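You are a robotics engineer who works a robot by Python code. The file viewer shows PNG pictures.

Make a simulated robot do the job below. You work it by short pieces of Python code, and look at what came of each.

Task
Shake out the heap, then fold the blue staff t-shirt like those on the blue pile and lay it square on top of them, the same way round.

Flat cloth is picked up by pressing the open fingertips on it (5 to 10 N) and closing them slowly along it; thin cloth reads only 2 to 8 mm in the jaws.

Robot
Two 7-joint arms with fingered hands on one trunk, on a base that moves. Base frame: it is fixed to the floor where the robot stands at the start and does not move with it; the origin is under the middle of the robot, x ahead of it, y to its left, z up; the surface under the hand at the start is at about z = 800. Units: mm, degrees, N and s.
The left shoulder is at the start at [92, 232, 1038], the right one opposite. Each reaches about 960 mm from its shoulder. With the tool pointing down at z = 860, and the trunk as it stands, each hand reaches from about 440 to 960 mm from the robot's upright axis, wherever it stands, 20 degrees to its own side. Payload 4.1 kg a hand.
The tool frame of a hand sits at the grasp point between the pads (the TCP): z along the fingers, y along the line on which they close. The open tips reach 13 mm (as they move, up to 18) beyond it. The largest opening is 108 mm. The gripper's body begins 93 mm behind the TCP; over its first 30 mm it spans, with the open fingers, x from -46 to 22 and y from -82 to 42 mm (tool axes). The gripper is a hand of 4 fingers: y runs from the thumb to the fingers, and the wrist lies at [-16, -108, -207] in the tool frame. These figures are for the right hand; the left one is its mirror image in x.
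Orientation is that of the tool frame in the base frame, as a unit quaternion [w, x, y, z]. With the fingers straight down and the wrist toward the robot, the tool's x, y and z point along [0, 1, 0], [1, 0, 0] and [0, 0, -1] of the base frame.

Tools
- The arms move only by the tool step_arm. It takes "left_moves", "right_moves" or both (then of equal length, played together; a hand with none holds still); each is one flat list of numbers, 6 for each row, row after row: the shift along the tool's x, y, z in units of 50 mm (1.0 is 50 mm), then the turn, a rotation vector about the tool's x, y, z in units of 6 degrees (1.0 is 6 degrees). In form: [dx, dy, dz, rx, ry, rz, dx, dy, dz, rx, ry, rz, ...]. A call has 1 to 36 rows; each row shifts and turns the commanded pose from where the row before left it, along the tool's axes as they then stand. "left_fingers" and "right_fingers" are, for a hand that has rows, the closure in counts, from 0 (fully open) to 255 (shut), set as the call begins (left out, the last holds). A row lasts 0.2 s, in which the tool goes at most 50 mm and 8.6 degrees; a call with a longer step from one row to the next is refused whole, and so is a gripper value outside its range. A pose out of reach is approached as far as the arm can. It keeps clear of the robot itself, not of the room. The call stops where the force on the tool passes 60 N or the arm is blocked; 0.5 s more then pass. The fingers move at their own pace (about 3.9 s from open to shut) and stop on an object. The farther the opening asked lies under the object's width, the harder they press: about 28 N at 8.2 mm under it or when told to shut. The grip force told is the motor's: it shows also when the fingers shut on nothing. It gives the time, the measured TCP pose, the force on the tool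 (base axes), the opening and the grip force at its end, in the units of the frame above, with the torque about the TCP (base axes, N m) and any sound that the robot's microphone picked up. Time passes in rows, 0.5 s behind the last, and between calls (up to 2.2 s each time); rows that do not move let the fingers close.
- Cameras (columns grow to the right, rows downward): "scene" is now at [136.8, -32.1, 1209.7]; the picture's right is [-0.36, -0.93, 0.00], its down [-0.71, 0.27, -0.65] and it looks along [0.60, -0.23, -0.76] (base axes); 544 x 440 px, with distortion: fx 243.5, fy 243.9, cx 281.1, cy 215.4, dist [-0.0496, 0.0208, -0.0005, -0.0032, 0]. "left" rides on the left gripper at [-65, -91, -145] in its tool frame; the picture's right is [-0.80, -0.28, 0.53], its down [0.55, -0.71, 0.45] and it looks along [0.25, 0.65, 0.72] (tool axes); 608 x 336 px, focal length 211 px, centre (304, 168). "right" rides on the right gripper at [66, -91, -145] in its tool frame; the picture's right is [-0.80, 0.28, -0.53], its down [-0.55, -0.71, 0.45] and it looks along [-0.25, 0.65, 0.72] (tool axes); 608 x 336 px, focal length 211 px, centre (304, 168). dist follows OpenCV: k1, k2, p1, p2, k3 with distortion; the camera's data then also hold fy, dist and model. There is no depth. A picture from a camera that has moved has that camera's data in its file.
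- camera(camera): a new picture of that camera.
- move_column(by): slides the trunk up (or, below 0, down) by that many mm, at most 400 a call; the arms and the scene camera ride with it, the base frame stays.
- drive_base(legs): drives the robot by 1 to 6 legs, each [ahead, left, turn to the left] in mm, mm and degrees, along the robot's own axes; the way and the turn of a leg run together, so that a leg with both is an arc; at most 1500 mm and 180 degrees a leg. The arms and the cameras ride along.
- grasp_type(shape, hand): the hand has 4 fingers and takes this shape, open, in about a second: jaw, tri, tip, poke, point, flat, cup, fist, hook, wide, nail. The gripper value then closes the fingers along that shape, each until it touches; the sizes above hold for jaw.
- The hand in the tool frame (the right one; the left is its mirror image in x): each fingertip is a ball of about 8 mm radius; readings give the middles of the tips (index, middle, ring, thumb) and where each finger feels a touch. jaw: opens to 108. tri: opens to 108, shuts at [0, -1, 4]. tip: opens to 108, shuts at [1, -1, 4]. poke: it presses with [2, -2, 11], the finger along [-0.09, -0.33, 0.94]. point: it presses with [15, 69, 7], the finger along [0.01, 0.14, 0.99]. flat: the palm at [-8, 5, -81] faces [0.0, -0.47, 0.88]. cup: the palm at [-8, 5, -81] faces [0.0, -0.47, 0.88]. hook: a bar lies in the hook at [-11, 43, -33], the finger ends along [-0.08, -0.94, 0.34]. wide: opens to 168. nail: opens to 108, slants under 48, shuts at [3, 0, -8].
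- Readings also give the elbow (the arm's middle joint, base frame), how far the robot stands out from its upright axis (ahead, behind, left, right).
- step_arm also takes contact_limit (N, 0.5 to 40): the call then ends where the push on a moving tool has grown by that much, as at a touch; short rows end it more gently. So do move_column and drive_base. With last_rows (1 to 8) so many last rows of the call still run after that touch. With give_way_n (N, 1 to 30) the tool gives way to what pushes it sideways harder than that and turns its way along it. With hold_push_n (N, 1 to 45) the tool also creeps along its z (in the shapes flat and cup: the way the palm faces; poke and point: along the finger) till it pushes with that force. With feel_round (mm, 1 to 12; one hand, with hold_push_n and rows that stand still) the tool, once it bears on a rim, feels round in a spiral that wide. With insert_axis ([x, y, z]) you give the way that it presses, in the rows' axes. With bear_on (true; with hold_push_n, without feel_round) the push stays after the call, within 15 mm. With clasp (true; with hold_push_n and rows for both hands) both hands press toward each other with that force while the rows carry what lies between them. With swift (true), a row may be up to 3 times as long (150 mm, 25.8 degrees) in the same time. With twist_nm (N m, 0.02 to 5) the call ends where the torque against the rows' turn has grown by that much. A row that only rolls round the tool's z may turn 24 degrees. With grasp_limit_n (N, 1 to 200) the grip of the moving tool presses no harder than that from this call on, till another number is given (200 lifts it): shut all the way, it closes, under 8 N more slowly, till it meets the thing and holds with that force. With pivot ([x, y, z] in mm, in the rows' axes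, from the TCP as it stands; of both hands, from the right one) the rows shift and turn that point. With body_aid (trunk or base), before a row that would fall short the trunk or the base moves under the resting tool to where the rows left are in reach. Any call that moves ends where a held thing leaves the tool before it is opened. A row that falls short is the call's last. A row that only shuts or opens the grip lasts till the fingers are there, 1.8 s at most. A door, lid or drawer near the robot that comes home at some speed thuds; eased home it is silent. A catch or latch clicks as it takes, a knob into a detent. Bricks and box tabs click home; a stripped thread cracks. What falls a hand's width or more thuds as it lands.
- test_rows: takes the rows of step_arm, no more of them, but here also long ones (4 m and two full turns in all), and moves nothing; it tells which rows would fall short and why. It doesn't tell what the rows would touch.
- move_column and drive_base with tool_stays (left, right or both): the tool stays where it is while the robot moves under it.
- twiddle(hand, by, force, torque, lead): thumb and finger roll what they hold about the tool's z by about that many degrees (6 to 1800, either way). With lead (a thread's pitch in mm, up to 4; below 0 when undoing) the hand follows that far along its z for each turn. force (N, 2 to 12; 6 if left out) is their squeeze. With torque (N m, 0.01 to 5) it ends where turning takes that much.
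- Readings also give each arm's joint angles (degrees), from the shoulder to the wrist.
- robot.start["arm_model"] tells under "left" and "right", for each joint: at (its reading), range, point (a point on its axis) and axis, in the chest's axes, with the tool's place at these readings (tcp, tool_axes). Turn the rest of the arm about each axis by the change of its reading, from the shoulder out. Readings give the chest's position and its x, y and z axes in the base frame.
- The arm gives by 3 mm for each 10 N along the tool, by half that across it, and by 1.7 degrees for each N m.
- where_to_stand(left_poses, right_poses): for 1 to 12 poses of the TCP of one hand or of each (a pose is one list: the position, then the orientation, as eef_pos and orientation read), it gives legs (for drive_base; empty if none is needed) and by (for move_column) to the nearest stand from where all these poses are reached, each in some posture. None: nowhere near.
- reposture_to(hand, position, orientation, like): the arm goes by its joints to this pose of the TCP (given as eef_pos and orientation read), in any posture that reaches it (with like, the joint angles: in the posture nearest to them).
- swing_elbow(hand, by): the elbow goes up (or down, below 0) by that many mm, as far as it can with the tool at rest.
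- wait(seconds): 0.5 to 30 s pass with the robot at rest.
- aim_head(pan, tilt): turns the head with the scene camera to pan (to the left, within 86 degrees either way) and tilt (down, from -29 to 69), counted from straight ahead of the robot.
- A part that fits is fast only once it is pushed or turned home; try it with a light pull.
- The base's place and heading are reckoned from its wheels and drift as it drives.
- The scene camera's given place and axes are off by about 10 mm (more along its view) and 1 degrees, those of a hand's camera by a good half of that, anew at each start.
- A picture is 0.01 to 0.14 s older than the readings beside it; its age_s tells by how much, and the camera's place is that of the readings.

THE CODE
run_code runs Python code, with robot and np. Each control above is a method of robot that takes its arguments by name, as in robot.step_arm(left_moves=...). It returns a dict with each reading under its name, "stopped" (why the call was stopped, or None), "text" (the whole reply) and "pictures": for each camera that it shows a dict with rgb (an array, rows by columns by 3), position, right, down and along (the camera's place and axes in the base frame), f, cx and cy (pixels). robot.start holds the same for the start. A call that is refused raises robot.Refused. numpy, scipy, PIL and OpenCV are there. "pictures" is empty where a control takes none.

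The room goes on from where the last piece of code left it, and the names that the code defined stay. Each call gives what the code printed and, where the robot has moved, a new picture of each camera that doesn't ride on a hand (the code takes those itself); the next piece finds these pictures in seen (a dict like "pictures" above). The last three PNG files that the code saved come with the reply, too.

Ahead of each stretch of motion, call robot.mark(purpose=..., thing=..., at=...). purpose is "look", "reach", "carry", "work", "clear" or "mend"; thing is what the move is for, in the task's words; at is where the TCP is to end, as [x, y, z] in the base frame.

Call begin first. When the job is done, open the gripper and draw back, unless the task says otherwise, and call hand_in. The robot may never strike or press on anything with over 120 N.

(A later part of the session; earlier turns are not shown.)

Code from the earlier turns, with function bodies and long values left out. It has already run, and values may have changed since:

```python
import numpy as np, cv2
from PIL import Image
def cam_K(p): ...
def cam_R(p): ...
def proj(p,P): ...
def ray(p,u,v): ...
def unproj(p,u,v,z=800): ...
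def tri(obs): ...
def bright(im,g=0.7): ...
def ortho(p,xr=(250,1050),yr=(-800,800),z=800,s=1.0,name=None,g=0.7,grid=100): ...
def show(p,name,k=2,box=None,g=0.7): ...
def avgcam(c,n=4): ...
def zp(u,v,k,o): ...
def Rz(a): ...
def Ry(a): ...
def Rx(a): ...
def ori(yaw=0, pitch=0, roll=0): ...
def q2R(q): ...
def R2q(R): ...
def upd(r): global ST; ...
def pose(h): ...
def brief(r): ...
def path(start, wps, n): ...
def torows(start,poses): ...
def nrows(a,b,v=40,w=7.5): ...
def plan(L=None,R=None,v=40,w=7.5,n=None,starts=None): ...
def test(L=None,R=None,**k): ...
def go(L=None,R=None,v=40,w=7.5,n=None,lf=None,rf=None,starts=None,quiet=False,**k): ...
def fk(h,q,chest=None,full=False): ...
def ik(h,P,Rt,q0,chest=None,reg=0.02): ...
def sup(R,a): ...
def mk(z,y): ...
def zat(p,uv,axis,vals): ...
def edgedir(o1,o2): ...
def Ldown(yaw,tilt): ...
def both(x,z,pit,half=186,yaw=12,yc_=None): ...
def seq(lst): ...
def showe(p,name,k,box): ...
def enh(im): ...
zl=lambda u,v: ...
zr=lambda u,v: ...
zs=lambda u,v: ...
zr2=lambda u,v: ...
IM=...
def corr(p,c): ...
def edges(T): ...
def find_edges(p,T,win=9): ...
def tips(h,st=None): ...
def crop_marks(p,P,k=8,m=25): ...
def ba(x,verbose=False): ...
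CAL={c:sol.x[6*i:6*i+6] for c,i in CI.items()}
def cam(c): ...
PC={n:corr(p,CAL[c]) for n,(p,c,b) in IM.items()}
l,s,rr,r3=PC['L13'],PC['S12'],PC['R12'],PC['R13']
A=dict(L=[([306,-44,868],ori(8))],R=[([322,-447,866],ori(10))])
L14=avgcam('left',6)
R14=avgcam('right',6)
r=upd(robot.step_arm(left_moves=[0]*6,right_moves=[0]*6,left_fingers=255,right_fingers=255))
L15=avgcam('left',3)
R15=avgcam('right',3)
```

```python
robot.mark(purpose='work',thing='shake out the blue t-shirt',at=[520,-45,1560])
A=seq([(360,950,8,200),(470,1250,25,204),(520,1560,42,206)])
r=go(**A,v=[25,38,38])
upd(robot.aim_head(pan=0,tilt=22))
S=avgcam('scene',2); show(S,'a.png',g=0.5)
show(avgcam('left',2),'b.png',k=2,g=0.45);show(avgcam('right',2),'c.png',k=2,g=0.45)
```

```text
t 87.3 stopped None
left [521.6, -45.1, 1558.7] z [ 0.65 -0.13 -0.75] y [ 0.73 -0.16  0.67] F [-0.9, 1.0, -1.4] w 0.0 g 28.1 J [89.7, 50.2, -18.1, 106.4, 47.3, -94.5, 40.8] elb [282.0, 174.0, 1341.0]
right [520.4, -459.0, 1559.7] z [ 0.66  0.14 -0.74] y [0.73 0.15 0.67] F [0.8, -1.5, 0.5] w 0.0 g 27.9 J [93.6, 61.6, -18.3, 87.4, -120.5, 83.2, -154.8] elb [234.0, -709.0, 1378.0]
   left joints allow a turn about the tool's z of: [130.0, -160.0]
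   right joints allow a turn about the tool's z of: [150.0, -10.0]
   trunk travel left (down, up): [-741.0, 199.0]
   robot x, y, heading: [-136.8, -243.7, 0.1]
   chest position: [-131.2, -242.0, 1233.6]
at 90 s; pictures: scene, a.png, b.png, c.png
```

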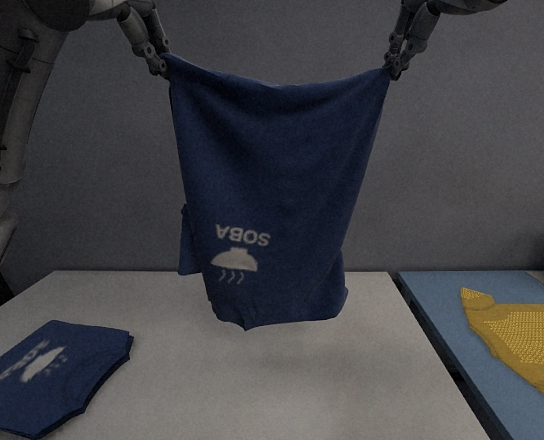

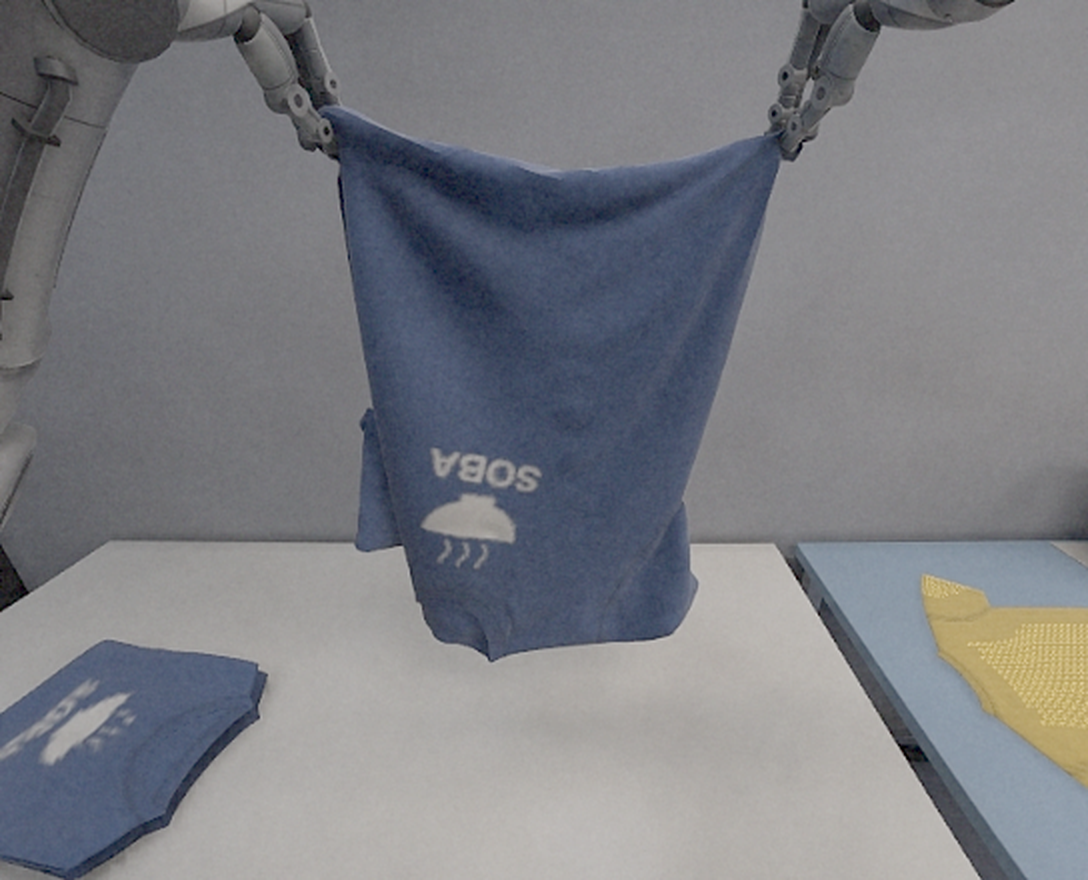

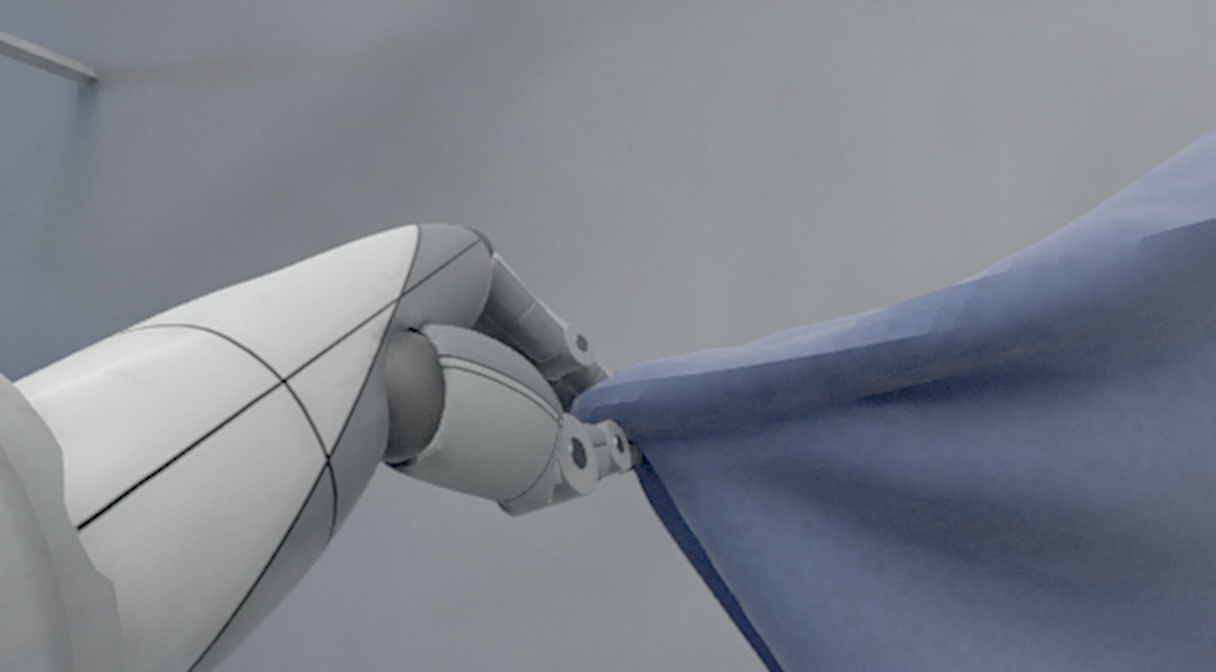

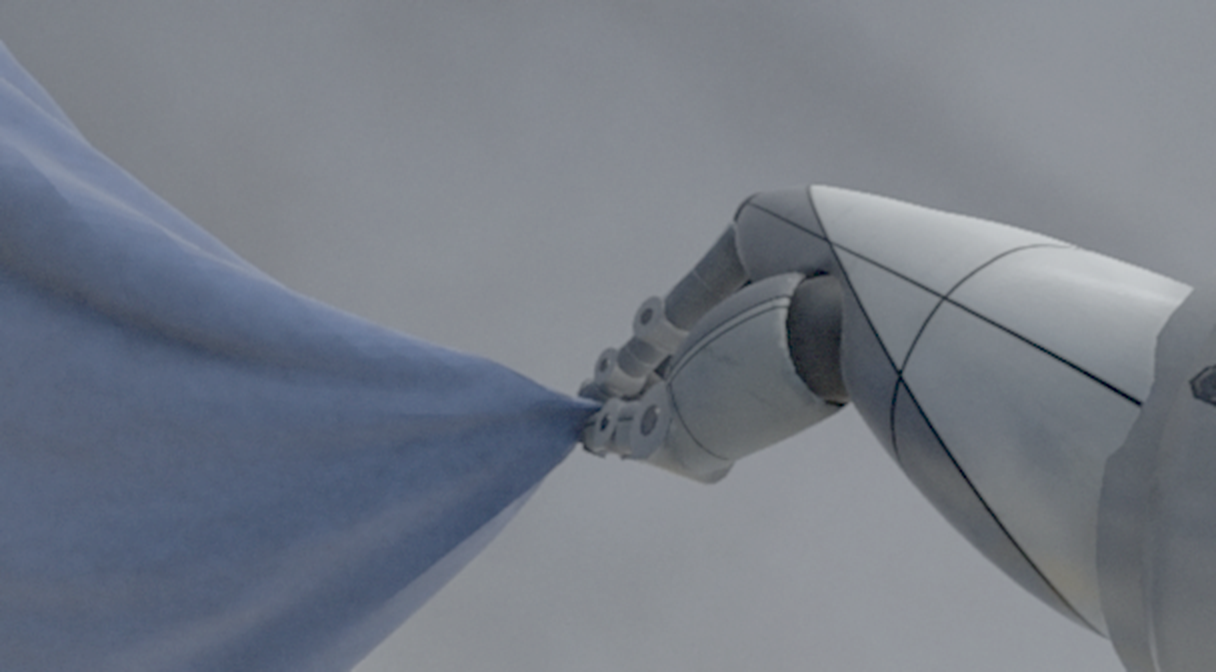

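```python
def vplane(p,x,yr,zr,s=1.5,name=None,g=0.5,e=False):
    zs=np.arange(zr[1],zr[0],-1/s); ys=np.arange(yr[1],yr[0],-1/s)
    Z,Y=np.meshgrid(zs,ys,indexing='ij')
    uv=proj(p,np.stack([np.full(Z.size,x),Y.ravel(),Z.ravel()],1)).reshape(Z.shape+(2,)).astype(np.float32)
    im=cv2.remap(p['rgb'],uv[...,0],uv[...,1],cv2.INTER_CUBIC); im=(enh(im) if e else bright(im,g)).copy()
    for z in range(zr[0],zr[1],100):
        r_=int((zr[1]-z)*s); cv2.line(im,(0,r_),(25,r_),(255,0,0),1); cv2.putText(im,str(z),(2,r_-2),0,0.4,(255,0,0),1)
    for y in range(yr[0],yr[1],100):
        c=int((yr[1]-y)*s); cv2.line(im,(c,0),(c,20),(255,0,0),1); cv2.putText(im,str(y),(c+2,12),0,0.4,(255,0,0),1)
    Image.fromarray(im).save(name)
S16=avgcam('scene',14)
vplane(S16,522,(-600,100),(800,1620),name='a.png',e=True)
```

```text
at 90 s; pictures: a.png
```

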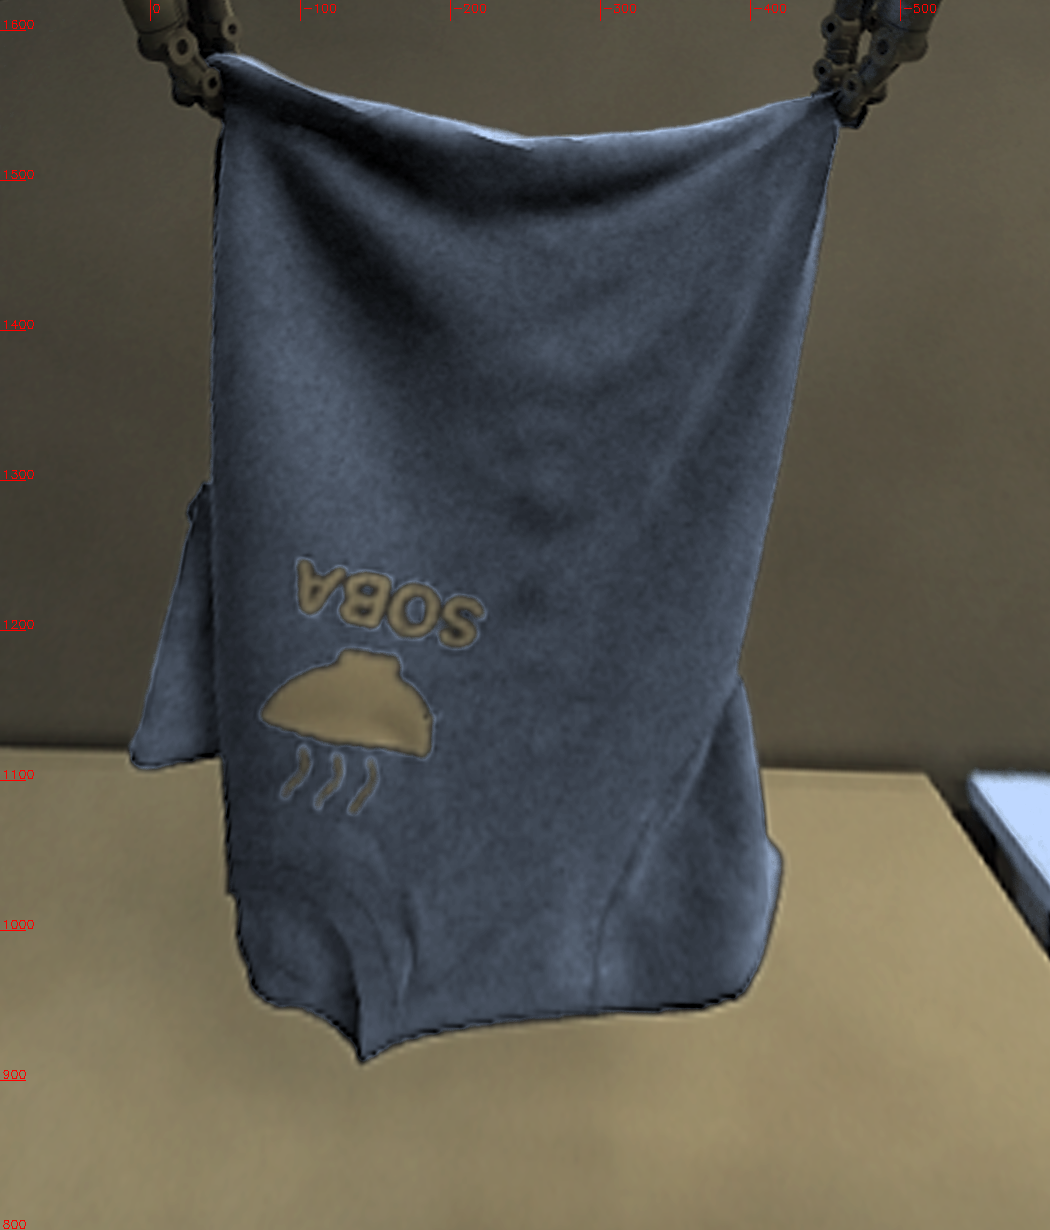

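```python
def both2(x,z,pit,dz=-85,dx=0,half=220,c=-250):
    return ([x+dx,c+half,z+dz],ori(-12,pit)),([x,c-half,z],ori(12,pit))
def seq2(lst):
    B=[both2(*a) for a in lst]; return dict(L=[b[0] for b in B],R=[b[1] for b in B])
A=seq2([(520,1600,42),(600,1660,52),(500,1540,35),(600,1660,52),(500,1540,35),(540,1600,42)])
r=go(**A,n=[3,1,1,1,1,2],swift=True)
r=upd(robot.wait(seconds=1.0))
S17=avgcam('scene',3)
vplane(S17,542,(-700,200),(800,1680),s=1.3,name='a.png',e=True)
```

```text
Traceback (most recent call last):
  File "code43", line 7, in <module>
    r=go(**A,n=[3,1,1,1,1,2],swift=True)
  File "code5", line 80, in go
    r=upd(robot.step_arm(**{h:x[i*6:(i+36)*6] for h,x in a.items()},**k))
          ~~~~~~~~~~~~~~^^^^^^^^^^^^^^^^^^^^^^^^^^^^^^^^^^^^^^^^^^^^^^^^
Refused: row 5 steps farther than a row can; nothing moved
at 90 s; pictures: scene
```

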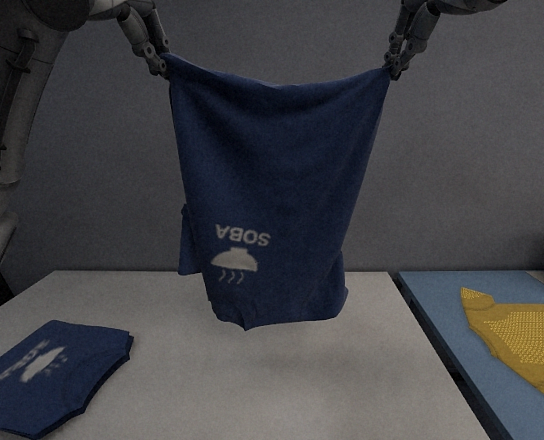

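```python
A=seq2([(520,1600,42),(590,1660,52),(500,1545,35),(590,1660,52),(500,1545,35),(540,1600,42)])
r=go(**A,n=[3,1,1,1,1,2],swift=True)
S17=avgcam('scene',6); S17=avgcam('scene',3)
vplane(S17,542,(-700,200),(800,1680),s=1.3,name='a.png',e=True)
```

```text
t 92.6 stopped None
left [541.6, -30.4, 1514.4] z [ 0.66 -0.14 -0.74] y [ 0.72 -0.15  0.67] F [-2.2, 1.4, 0.3] w 0.0 g 27.7 J [81.9, 50.3, -16.2, 109.8, 44.7, -90.8, 40.2] elb [281.0, 190.0, 1297.0]
right [541.7, -470.7, 1599.2] z [ 0.65  0.14 -0.74] y [0.73 0.15 0.67] F [1.7, -0.1, -0.9] w 0.0 g 28.4 J [99.0, 59.4, -19.5, 76.6, -120.6, 82.1, -162.1] elb [238.0, -690.0, 1403.0]
   left joints allow a turn about the tool's z of: [200.0, -130.0]
   right joints allow a turn about the tool's z of: [120.0, -10.0]
   trunk travel left (down, up): [-741.0, 199.0]
   robot x, y, heading: [-136.8, -243.7, 0.1]
   chest position: [-130.5, -242.0, 1233.8]
at 94 s; pictures: scene, a.png
```

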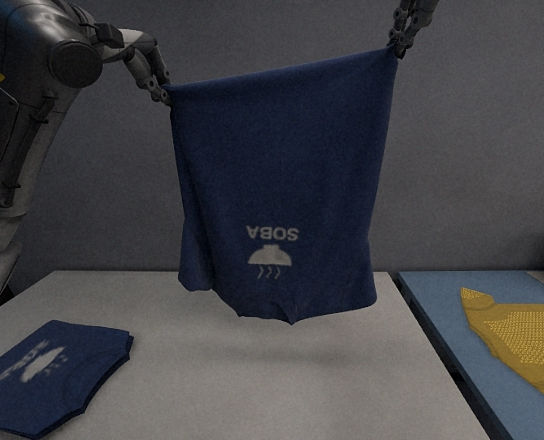

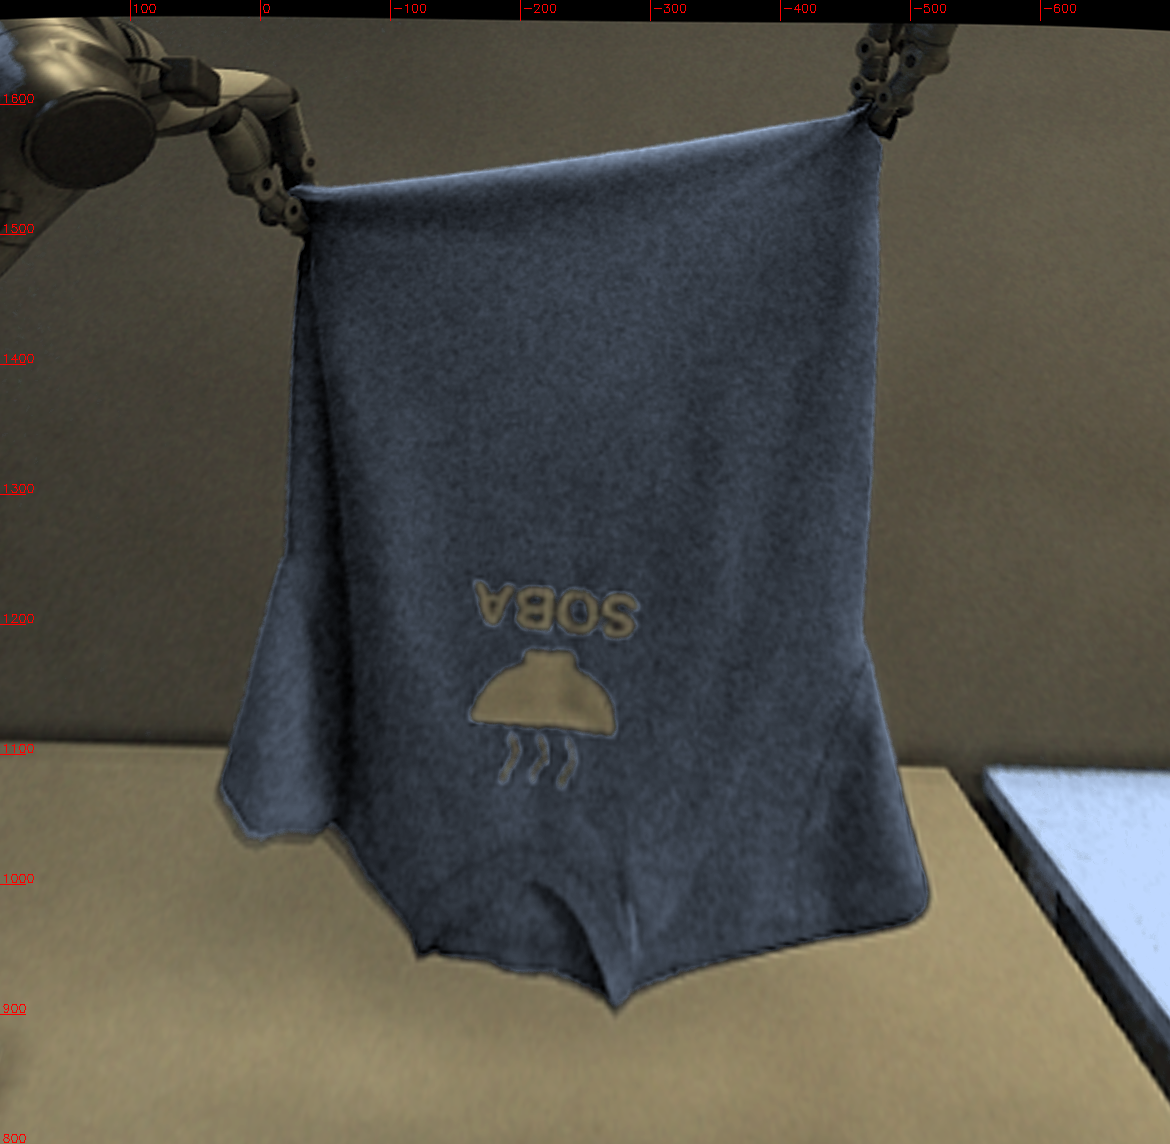

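```python
s1,s3,s2,s0,s5=PC['S1'],PC['S3'],PC['S2'],PC['S0'],PC['S5']
s13=PC['S13']
for z in (815,):
    ims=[ortho(p,xr=(280,720),yr=(180,700),z=z,s=1.25,g=0.5,grid=50) for p in (s1,s3,s13,s2)]
    Image.fromarray(np.vstack([np.hstack(ims[:2]),np.hstack(ims[2:])])).save('a.png')
# height of the print by matching views
def patch(p,z):
    return ortho(p,xr=(420,590),yr=(380,560),z=z,s=1,g=1,grid=0).astype(float).mean(2)
for z in range(795,850,5):
    a=[patch(p,z) for p in (s1,s3,s13,s5)]
    print(z,[round(np.corrcoef(a[0].ravel(),b.ravel())[0,1],3) for b in a[1:3]])
```

```text
795 [np.float64(0.557), np.float64(0.673)]
800 [np.float64(0.603), np.float64(0.688)]
805 [np.float64(0.659), np.float64(0.704)]
810 [np.float64(0.73), np.float64(0.719)]
815 [np.float64(0.81), np.float64(0.736)]
820 [np.float64(0.89), np.float64(0.755)]
825 [np.float64(0.953), np.float64(0.773)]
830 [np.float64(0.984), np.float64(0.792)]
835 [np.float64(0.973), np.float64(0.81)]
840 [np.float64(0.921), np.float64(0.825)]
845 [np.float64(0.837), np.float64(0.829)]
at 94 s; pictures: a.png
```

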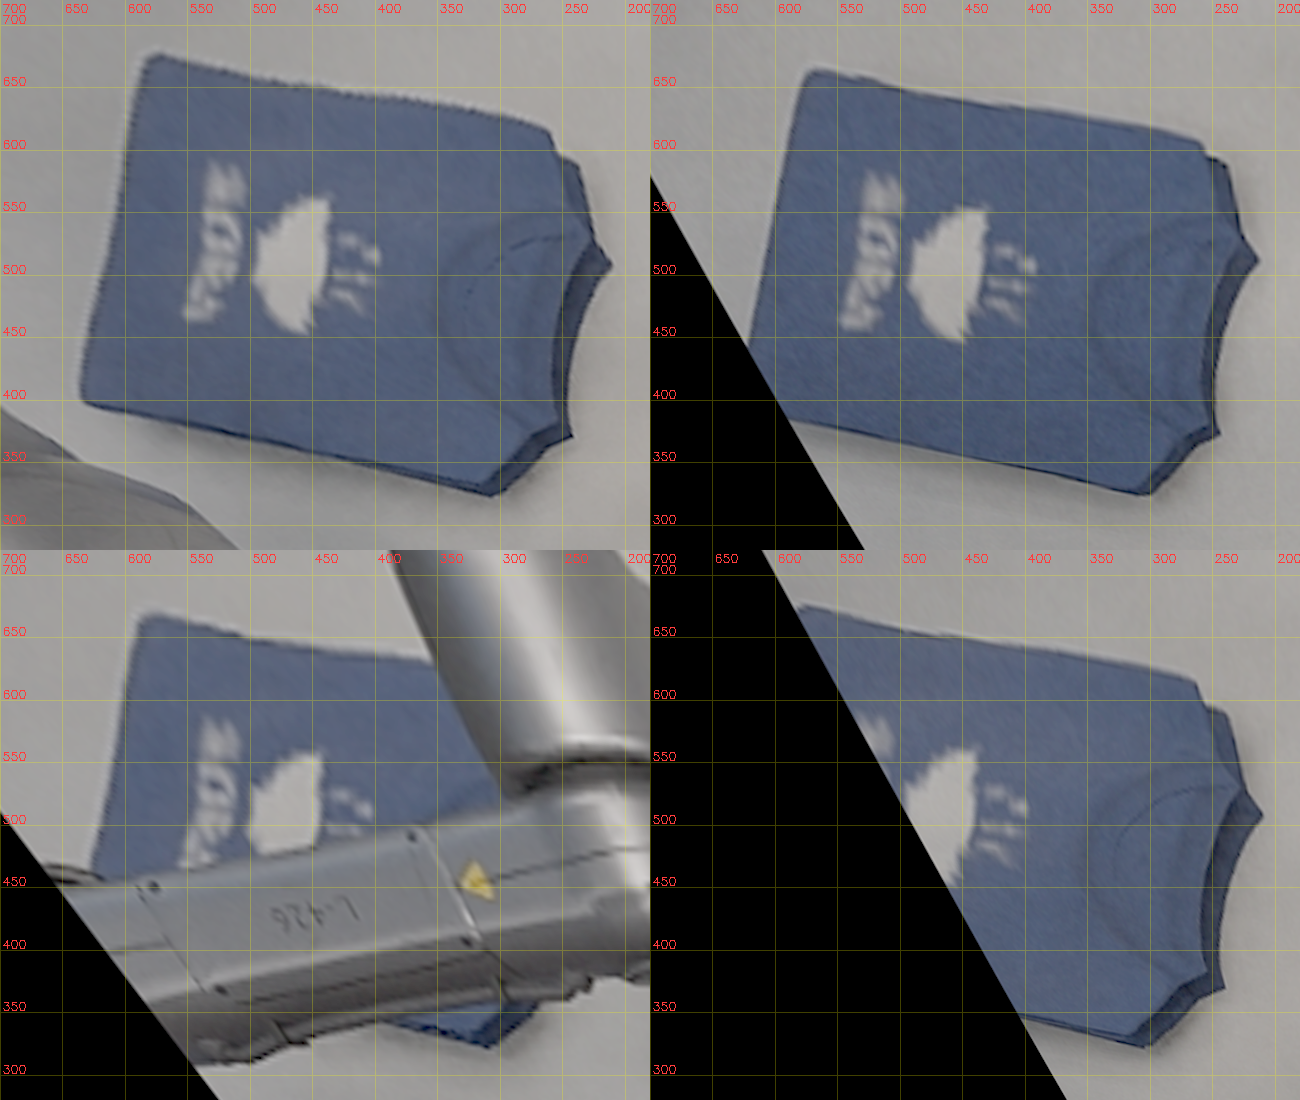

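```python
def TT(x,y,z):  # table-aligned coordinates about (560,-250)
    return np.array([560,-250,0])+Rz(-2.2)@np.array([x-560,y+250,z])
def hem(xr,hr,xl,hl,pit,half=218,yr=5):
    return (TT(xl,-250+half,800+hl),ori(-14,pit)),(TT(xr,-250-half,800+hr),ori(yr,pit))
def seqh(lst,off=(0,0,0)):
    B=[hem(*a) for a in lst]; o=np.array(off)
    return dict(L=[(b[0][0]+o,b[0][1]) for b in B],R=[(b[1][0]+o,b[1][1]) for b in B])
PH1=[(800,770,800,672,52,218,0),(908,740,908,642,58,218,-6),(885,685,885,587,55,218,-4),(610,410,613,312,32)]
PH3=[(310,220,360,134,15,218,10),(205,35,303,35,3,218,12)]
# base will be 90 ahead for phase 1, 80 behind for phase 3
a=seqh(PH1,(-90,0,0)); b=seqh(PH3,(80,0,0))
print(robot.test_rows(**plan(**a,v=50))['text'])
print(robot.test_rows(**plan(L=a['L'][-1:]+b['L'],R=a['R'][-1:]+b['R'],v=50))['text'])
```

```text
every row is in reach
left fingertips at the last pose, as now bent (base frame): [[532.0, -45.0, 1111.0], [535.0, -25.0, 1110.0], [535.0, -8.0, 1113.0], [524.0, -34.0, 1107.0]]
right fingertips at the last pose, as now bent (base frame): [[512.0, -460.0, 1208.0], [519.0, -478.0, 1207.0], [512.0, -496.0, 1211.0], [502.0, -470.0, 1201.0]]
every row is in reach
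left fingertips at the last pose, as now bent (base frame): [[390.0, -32.0, 832.0], [393.0, -12.0, 832.0], [395.0, 5.0, 837.0], [382.0, -21.0, 833.0]]
right fingertips at the last pose, as now bent (base frame): [[274.0, -445.0, 832.0], [282.0, -462.0, 829.0], [281.0, -480.0, 836.0], [264.0, -456.0, 831.0]]
at 96 s; pictures: scene
```

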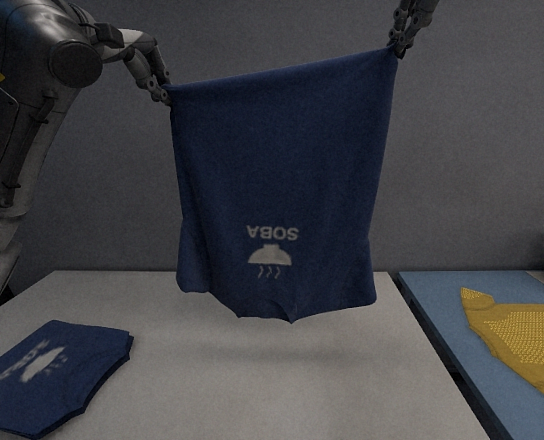

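```python
robot.mark(purpose='work',thing='lay the shaken-out blue t-shirt flat, face down',at=[205,-455,835])
r=upd(robot.drive_base(legs=[[90,0,0]]))
r=go(**seqh(PH1),v=[32,20,22,32])
upd(robot.aim_head(pan=0,tilt=42))
S18=avgcam('scene',3); show(S18,'a.png',g=0.55)
L18=avgcam('left',3); show(L18,'b.png',k=2,g=0.5);R18=avgcam('right',3); show(R18,'c.png',k=2,g=0.5)
```

```text
t 104.8 stopped None
left [620.8, -34.3, 1113.1] z [ 0.52 -0.13 -0.85] y [ 0.82 -0.2   0.53] F [1.0, 1.7, -1.2] w 0.0 g 27.8 J [32.8, 42.3, -22.9, 129.3, 18.8, -73.0, 41.4] elb [250.0, 225.0, 1015.0]
right [600.3, -469.9, 1211.1] z [ 0.53  0.04 -0.85] y [0.84 0.08 0.53] F [-0.7, -1.2, 1.4] w 0.0 g 27.7 J [72.7, 78.9, -47.3, 122.3, -133.3, 65.6, -115.2] elb [245.0, -799.0, 1307.0]
   left joints allow a turn about the tool's z of: [240.0, -100.0]
   right joints allow a turn about the tool's z of: [310.0, -30.0]
   trunk travel left (down, up): [-741.0, 199.0]
   robot x, y, heading: [-44.5, -240.5, 0.3]
   chest position: [-41.2, -242.1, 1234.1]
at 106 s; pictures: scene, a.png, b.png, c.png
```

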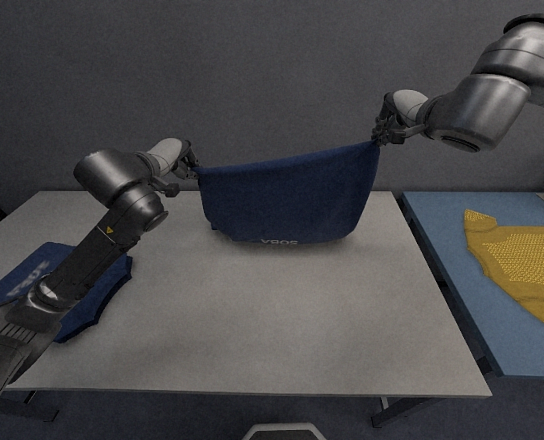

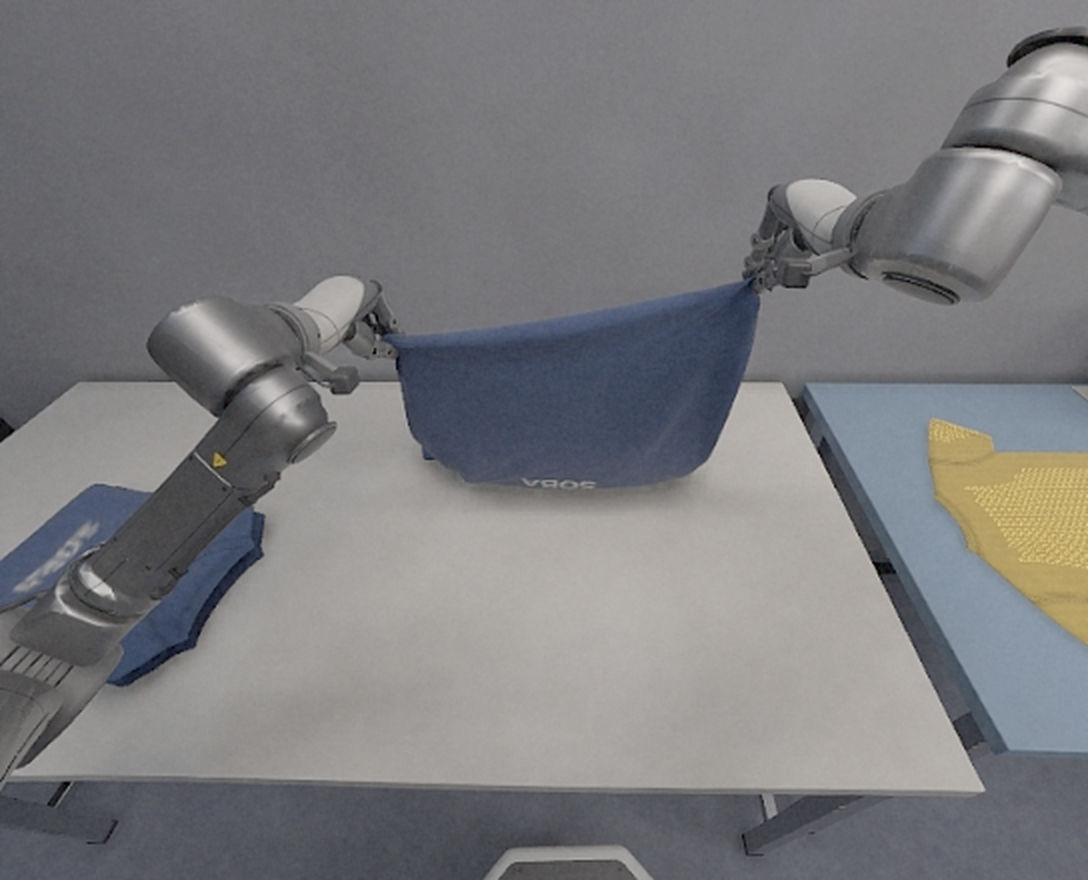

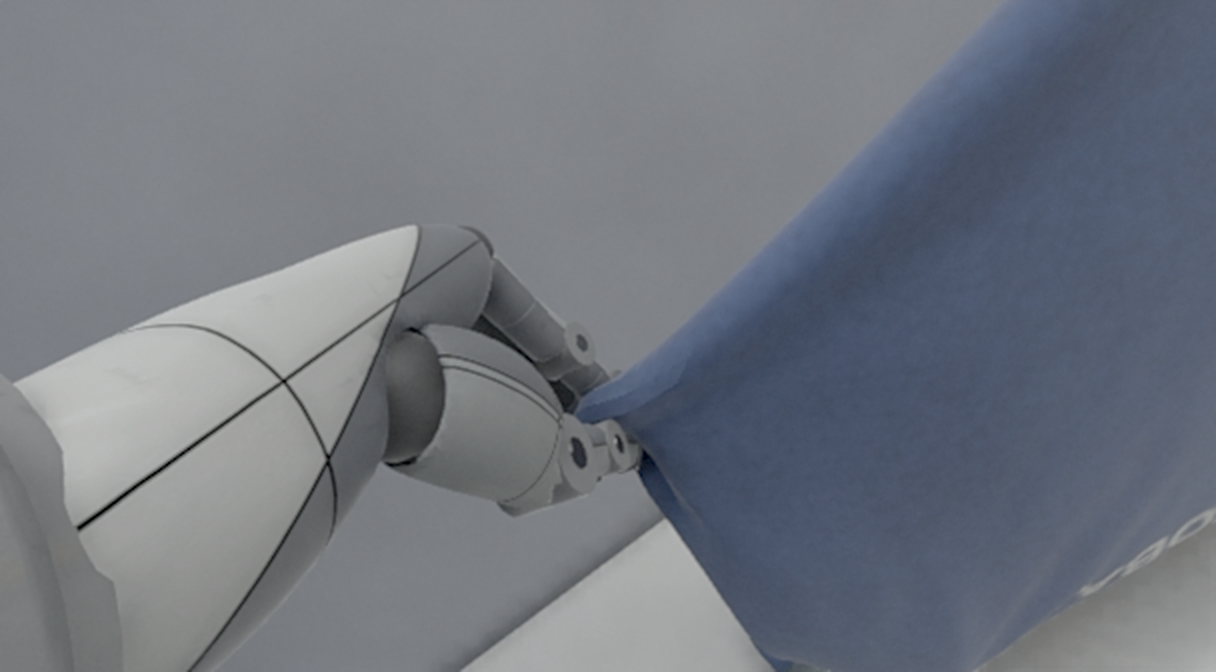

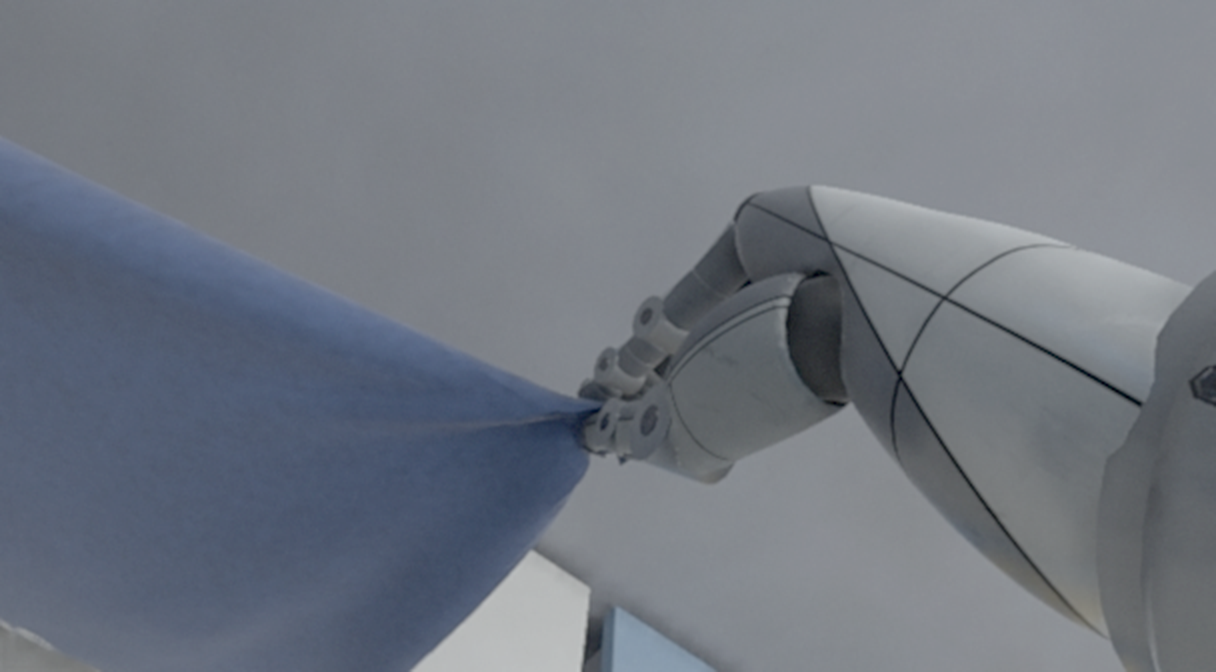

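```python
r=upd(robot.drive_base(legs=[[-170,0,0]]))
r=go(**seqh(PH3[:1]),v=32)
S19=avgcam('scene',3); show(S19,'a.png',g=0.55)
ortho(S19,xr=(100,1000),yr=(-800,300),z=805,s=1,name='b.png',g=0.55)
```

```text
t 110.6 stopped None
left [367.9, -25.0, 933.9] z [ 0.25 -0.06 -0.97] y [ 0.94 -0.23  0.26] F [-0.1, 1.7, 0.8] w 0.0 g 27.8 J [16.6, 41.4, -29.9, 131.0, 15.5, -73.4, 40.3] elb [-14.0, 233.0, 959.0]
right [300.9, -457.7, 1020.9] z [ 0.25  0.05 -0.97] y [0.95 0.17 0.25] F [-0.4, 0.3, -0.1] w 0.0 g 27.9 J [56.9, 79.6, -53.9, 138.8, -138.6, 67.1, -107.2] elb [53.0, -818.0, 1251.0]
   left joints allow a turn about the tool's z of: [290.0, -90.0]
   right joints allow a turn about the tool's z of: [310.0, -40.0]
   trunk travel left (down, up): [-741.0, 199.0]
   robot x, y, heading: [-212.7, -246.5, 0.4]
   chest position: [-211.3, -242.1, 1234.1]
at 111 s; pictures: scene, a.png, b.png
```

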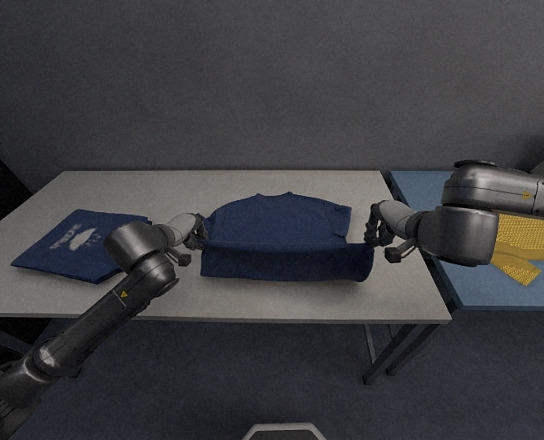

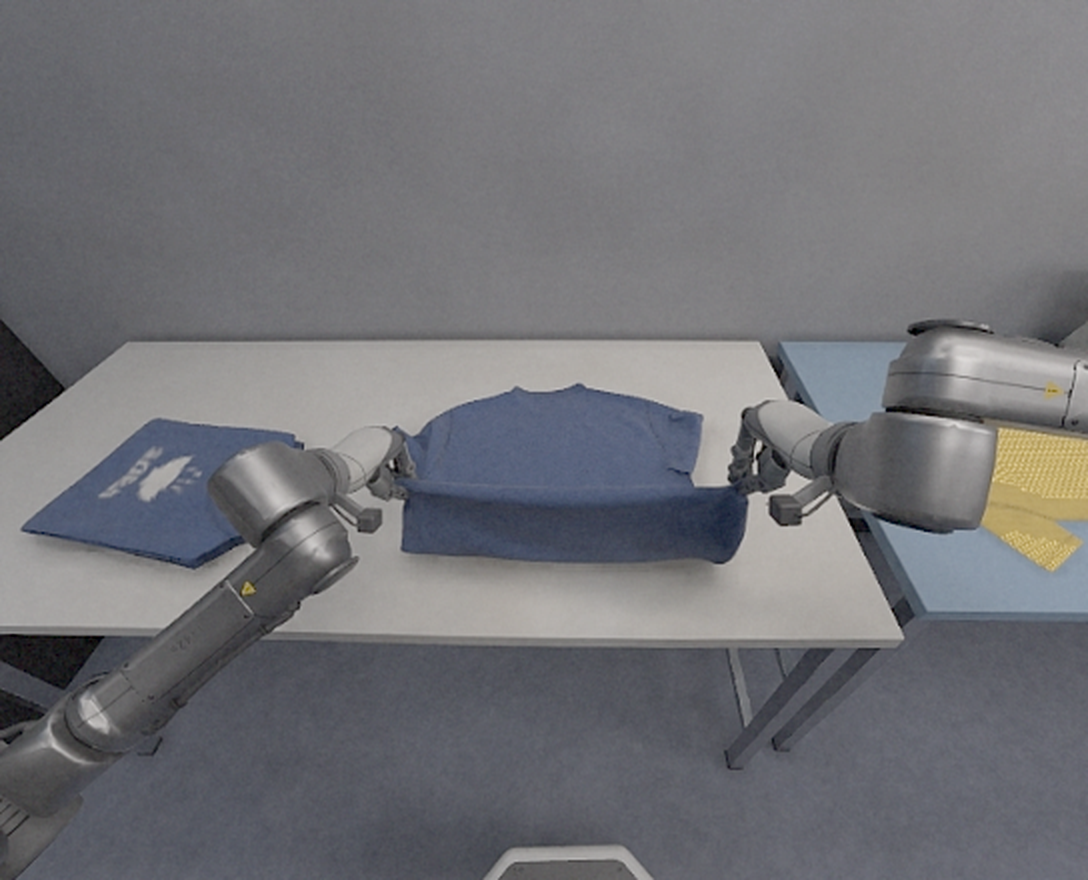

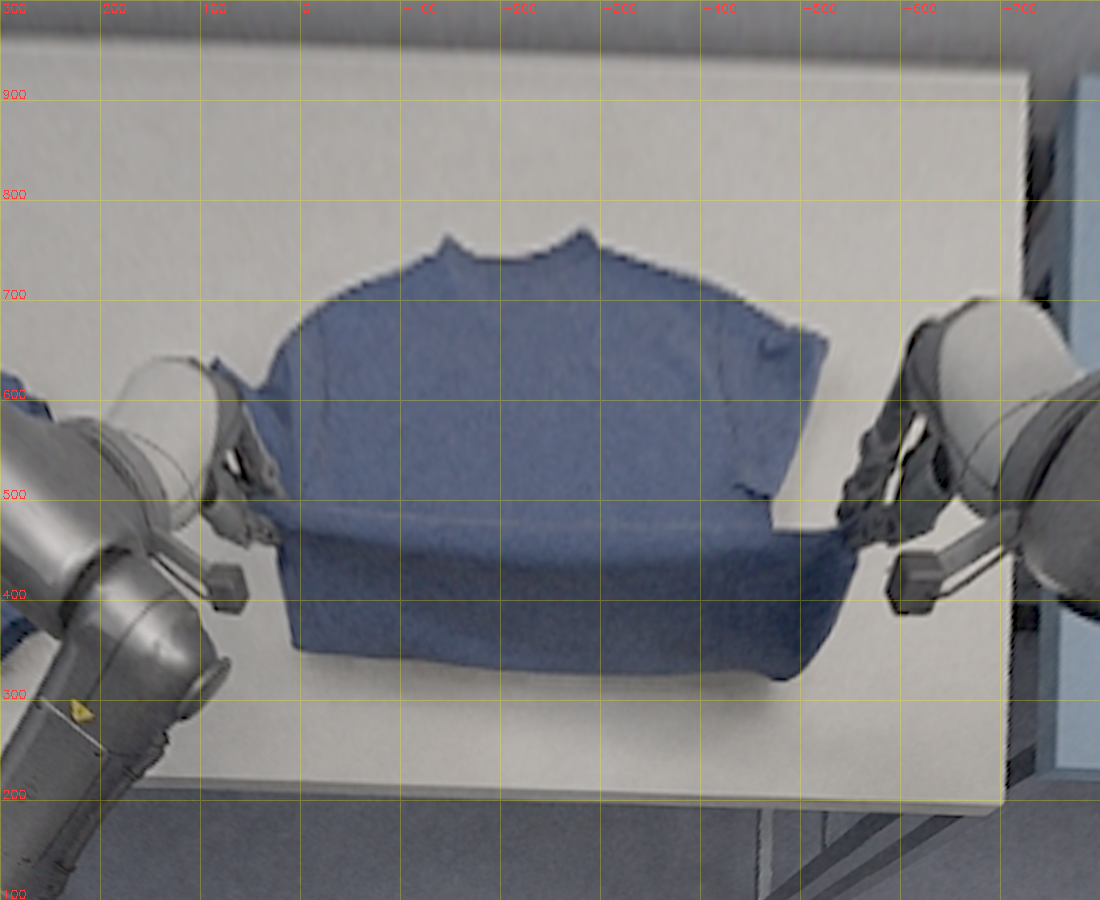

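```python
robot.mark(purpose='mend',thing='lay the blue t-shirt farther from the table edge',at=[250,-456,850])
A=seqh([(520,470,520,372,35),(640,715,640,617,48,218,2)])
r=go(**A,v=[38,32],quiet=True)
r=upd(robot.drive_base(legs=[[175,0,0]])); brief(r)
A=seqh([(918,705,918,607,58,218,-6),(900,668,900,570,56,218,-5),(640,405,642,307,36)])
print(robot.test_rows(**plan(**A))['text'])
S20=avgcam('scene',2); show(S20,'a.png',g=0.55)
```

```text
t 117.8 stopped None
left [821.8, -35.4, 1418.3] z [ 0.72 -0.18 -0.67] y [ 0.65 -0.16  0.74] F [1.3, 1.2, -0.9] w 0.0 g 27.8 J [74.1, 38.4, -20.6, 84.8, 31.8, -58.9, 27.6] elb [403.0, 139.0, 1220.0]
right [803.6, -471.0, 1515.8] z [ 0.74  0.03 -0.67] y [0.67 0.02 0.75] F [0.3, -0.9, 0.4] w 0.0 g 27.9 J [99.7, 57.6, -46.5, 65.2, -128.6, 53.8, -148.7] elb [350.0, -670.0, 1397.1]
   trunk travel left (down, up): [-741.0, 199.0]
   robot x, y, heading: [-42.5, -241.1, 0.3]
   chest position: [-35.1, -241.5, 1234.1]
every row is in reach
left fingertips at the last pose, as now bent (base frame): [[654.0, -47.0, 1104.0], [658.0, -27.0, 1103.0], [657.0, -9.0, 1106.0], [647.0, -36.0, 1099.0]]
right fingertips at the last pose, as now bent (base frame): [[635.0, -462.0, 1201.0], [641.0, -480.0, 1201.0], [635.0, -498.0, 1204.0], [625.0, -472.0, 1193.0]]
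at 118 s; pictures: scene, a.png
```

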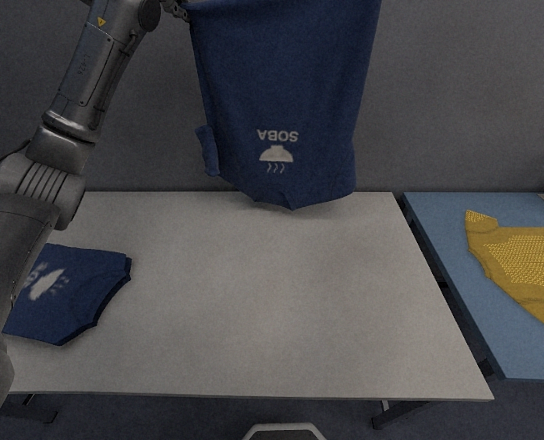

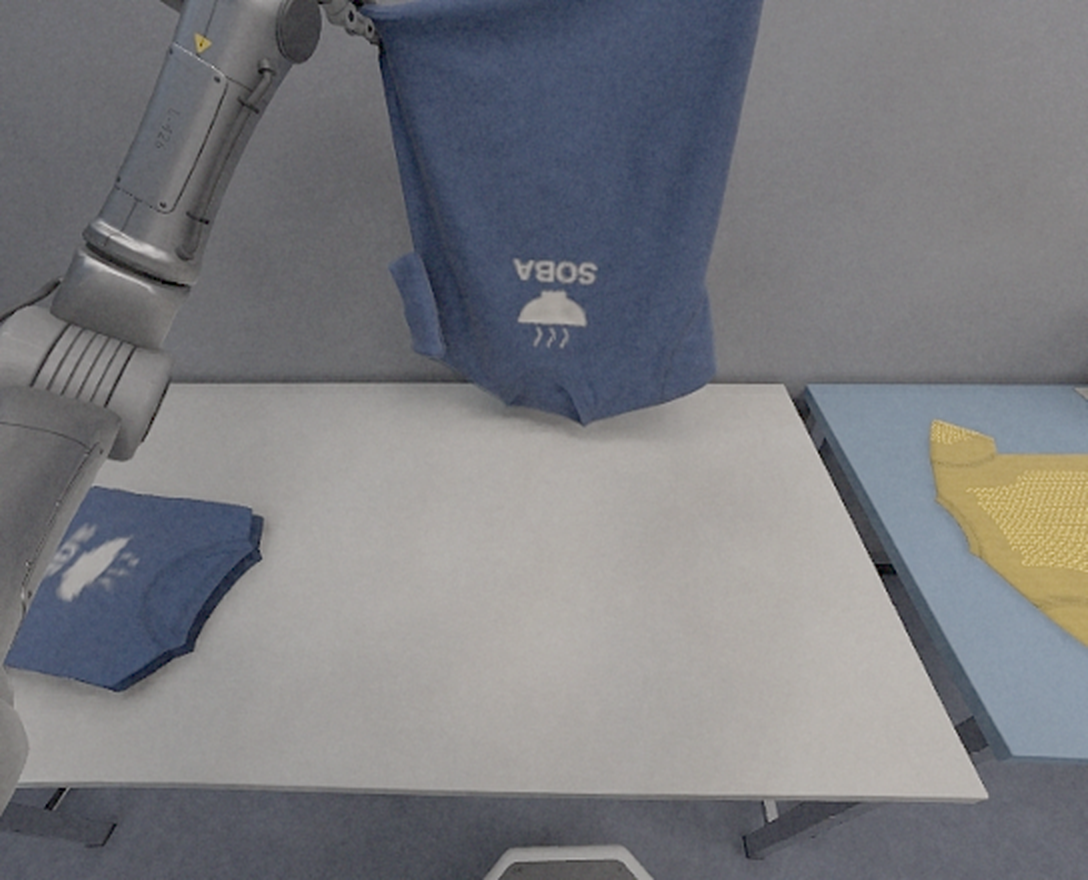

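```python
robot.mark(purpose='work',thing='lay the shaken-out blue t-shirt flat, face down',at=[250,-456,850])
A=seqh([(918,708,918,592,58,216,-6),(902,672,902,556,56,216,-5),(640,405,642,290,36,216)])
r=go(**A,v=[22,20,30],quiet=True)
r=upd(robot.drive_base(legs=[[-160,0,0]],tool_stays='both')); brief(r)
B=seqh([(430,195,450,82,45,216,8),(330,100,425,45,52,217,8),(262,55,375,50,56,216,8)])
print(robot.test_rows(**plan(**B))['text'])
S20=avgcam('scene',2); show(S20,'a.png',g=0.55)
```

```text
t 127.4 stopped None
left [649.4, -37.9, 1089.7] z [ 0.57 -0.14 -0.81] y [ 0.78 -0.2   0.59] F [0.0, -0.2, -1.1] w 0.0 g 27.6 J [45.7, 31.3, -23.8, 91.3, 19.4, -49.9, 28.5] elb [169.0, 145.0, 1034.0]
right [631.6, -470.2, 1204.2] z [ 0.59  0.05 -0.81] y [0.8  0.07 0.59] F [0.5, 0.5, 2.2] w 0.0 g 28.4 J [76.1, 62.2, -53.6, 87.2, -138.4, 47.7, -129.0] elb [176.0, -732.0, 1275.0]
   trunk travel left (down, up): [-740.0, 200.0]
   robot x, y, heading: [-202.3, -241.7, 0.3]
   chest position: [-196.3, -243.4, 1233.1]
right hand would fall short: row 12, 14 (row 12: joint 5, 7 at its end (1 is at the shoulder); short by 24.0 mm and 2.0 degrees; another posture of the arm reaches the last pose; with body_aid the robot looks for a place from which the rows are in reach)
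left fingertips at the last pose, as now bent (base frame): [[388.0, -38.0, 851.0], [391.0, -18.0, 848.0], [390.0, -1.0, 849.0], [382.0, -27.0, 842.0]]
right fingertips at the last pose, as now bent (base frame): [[257.0, -445.0, 853.0], [264.0, -463.0, 855.0], [258.0, -481.0, 854.0], [251.0, -455.0, 842.0]]
at 127 s; pictures: scene, a.png
```

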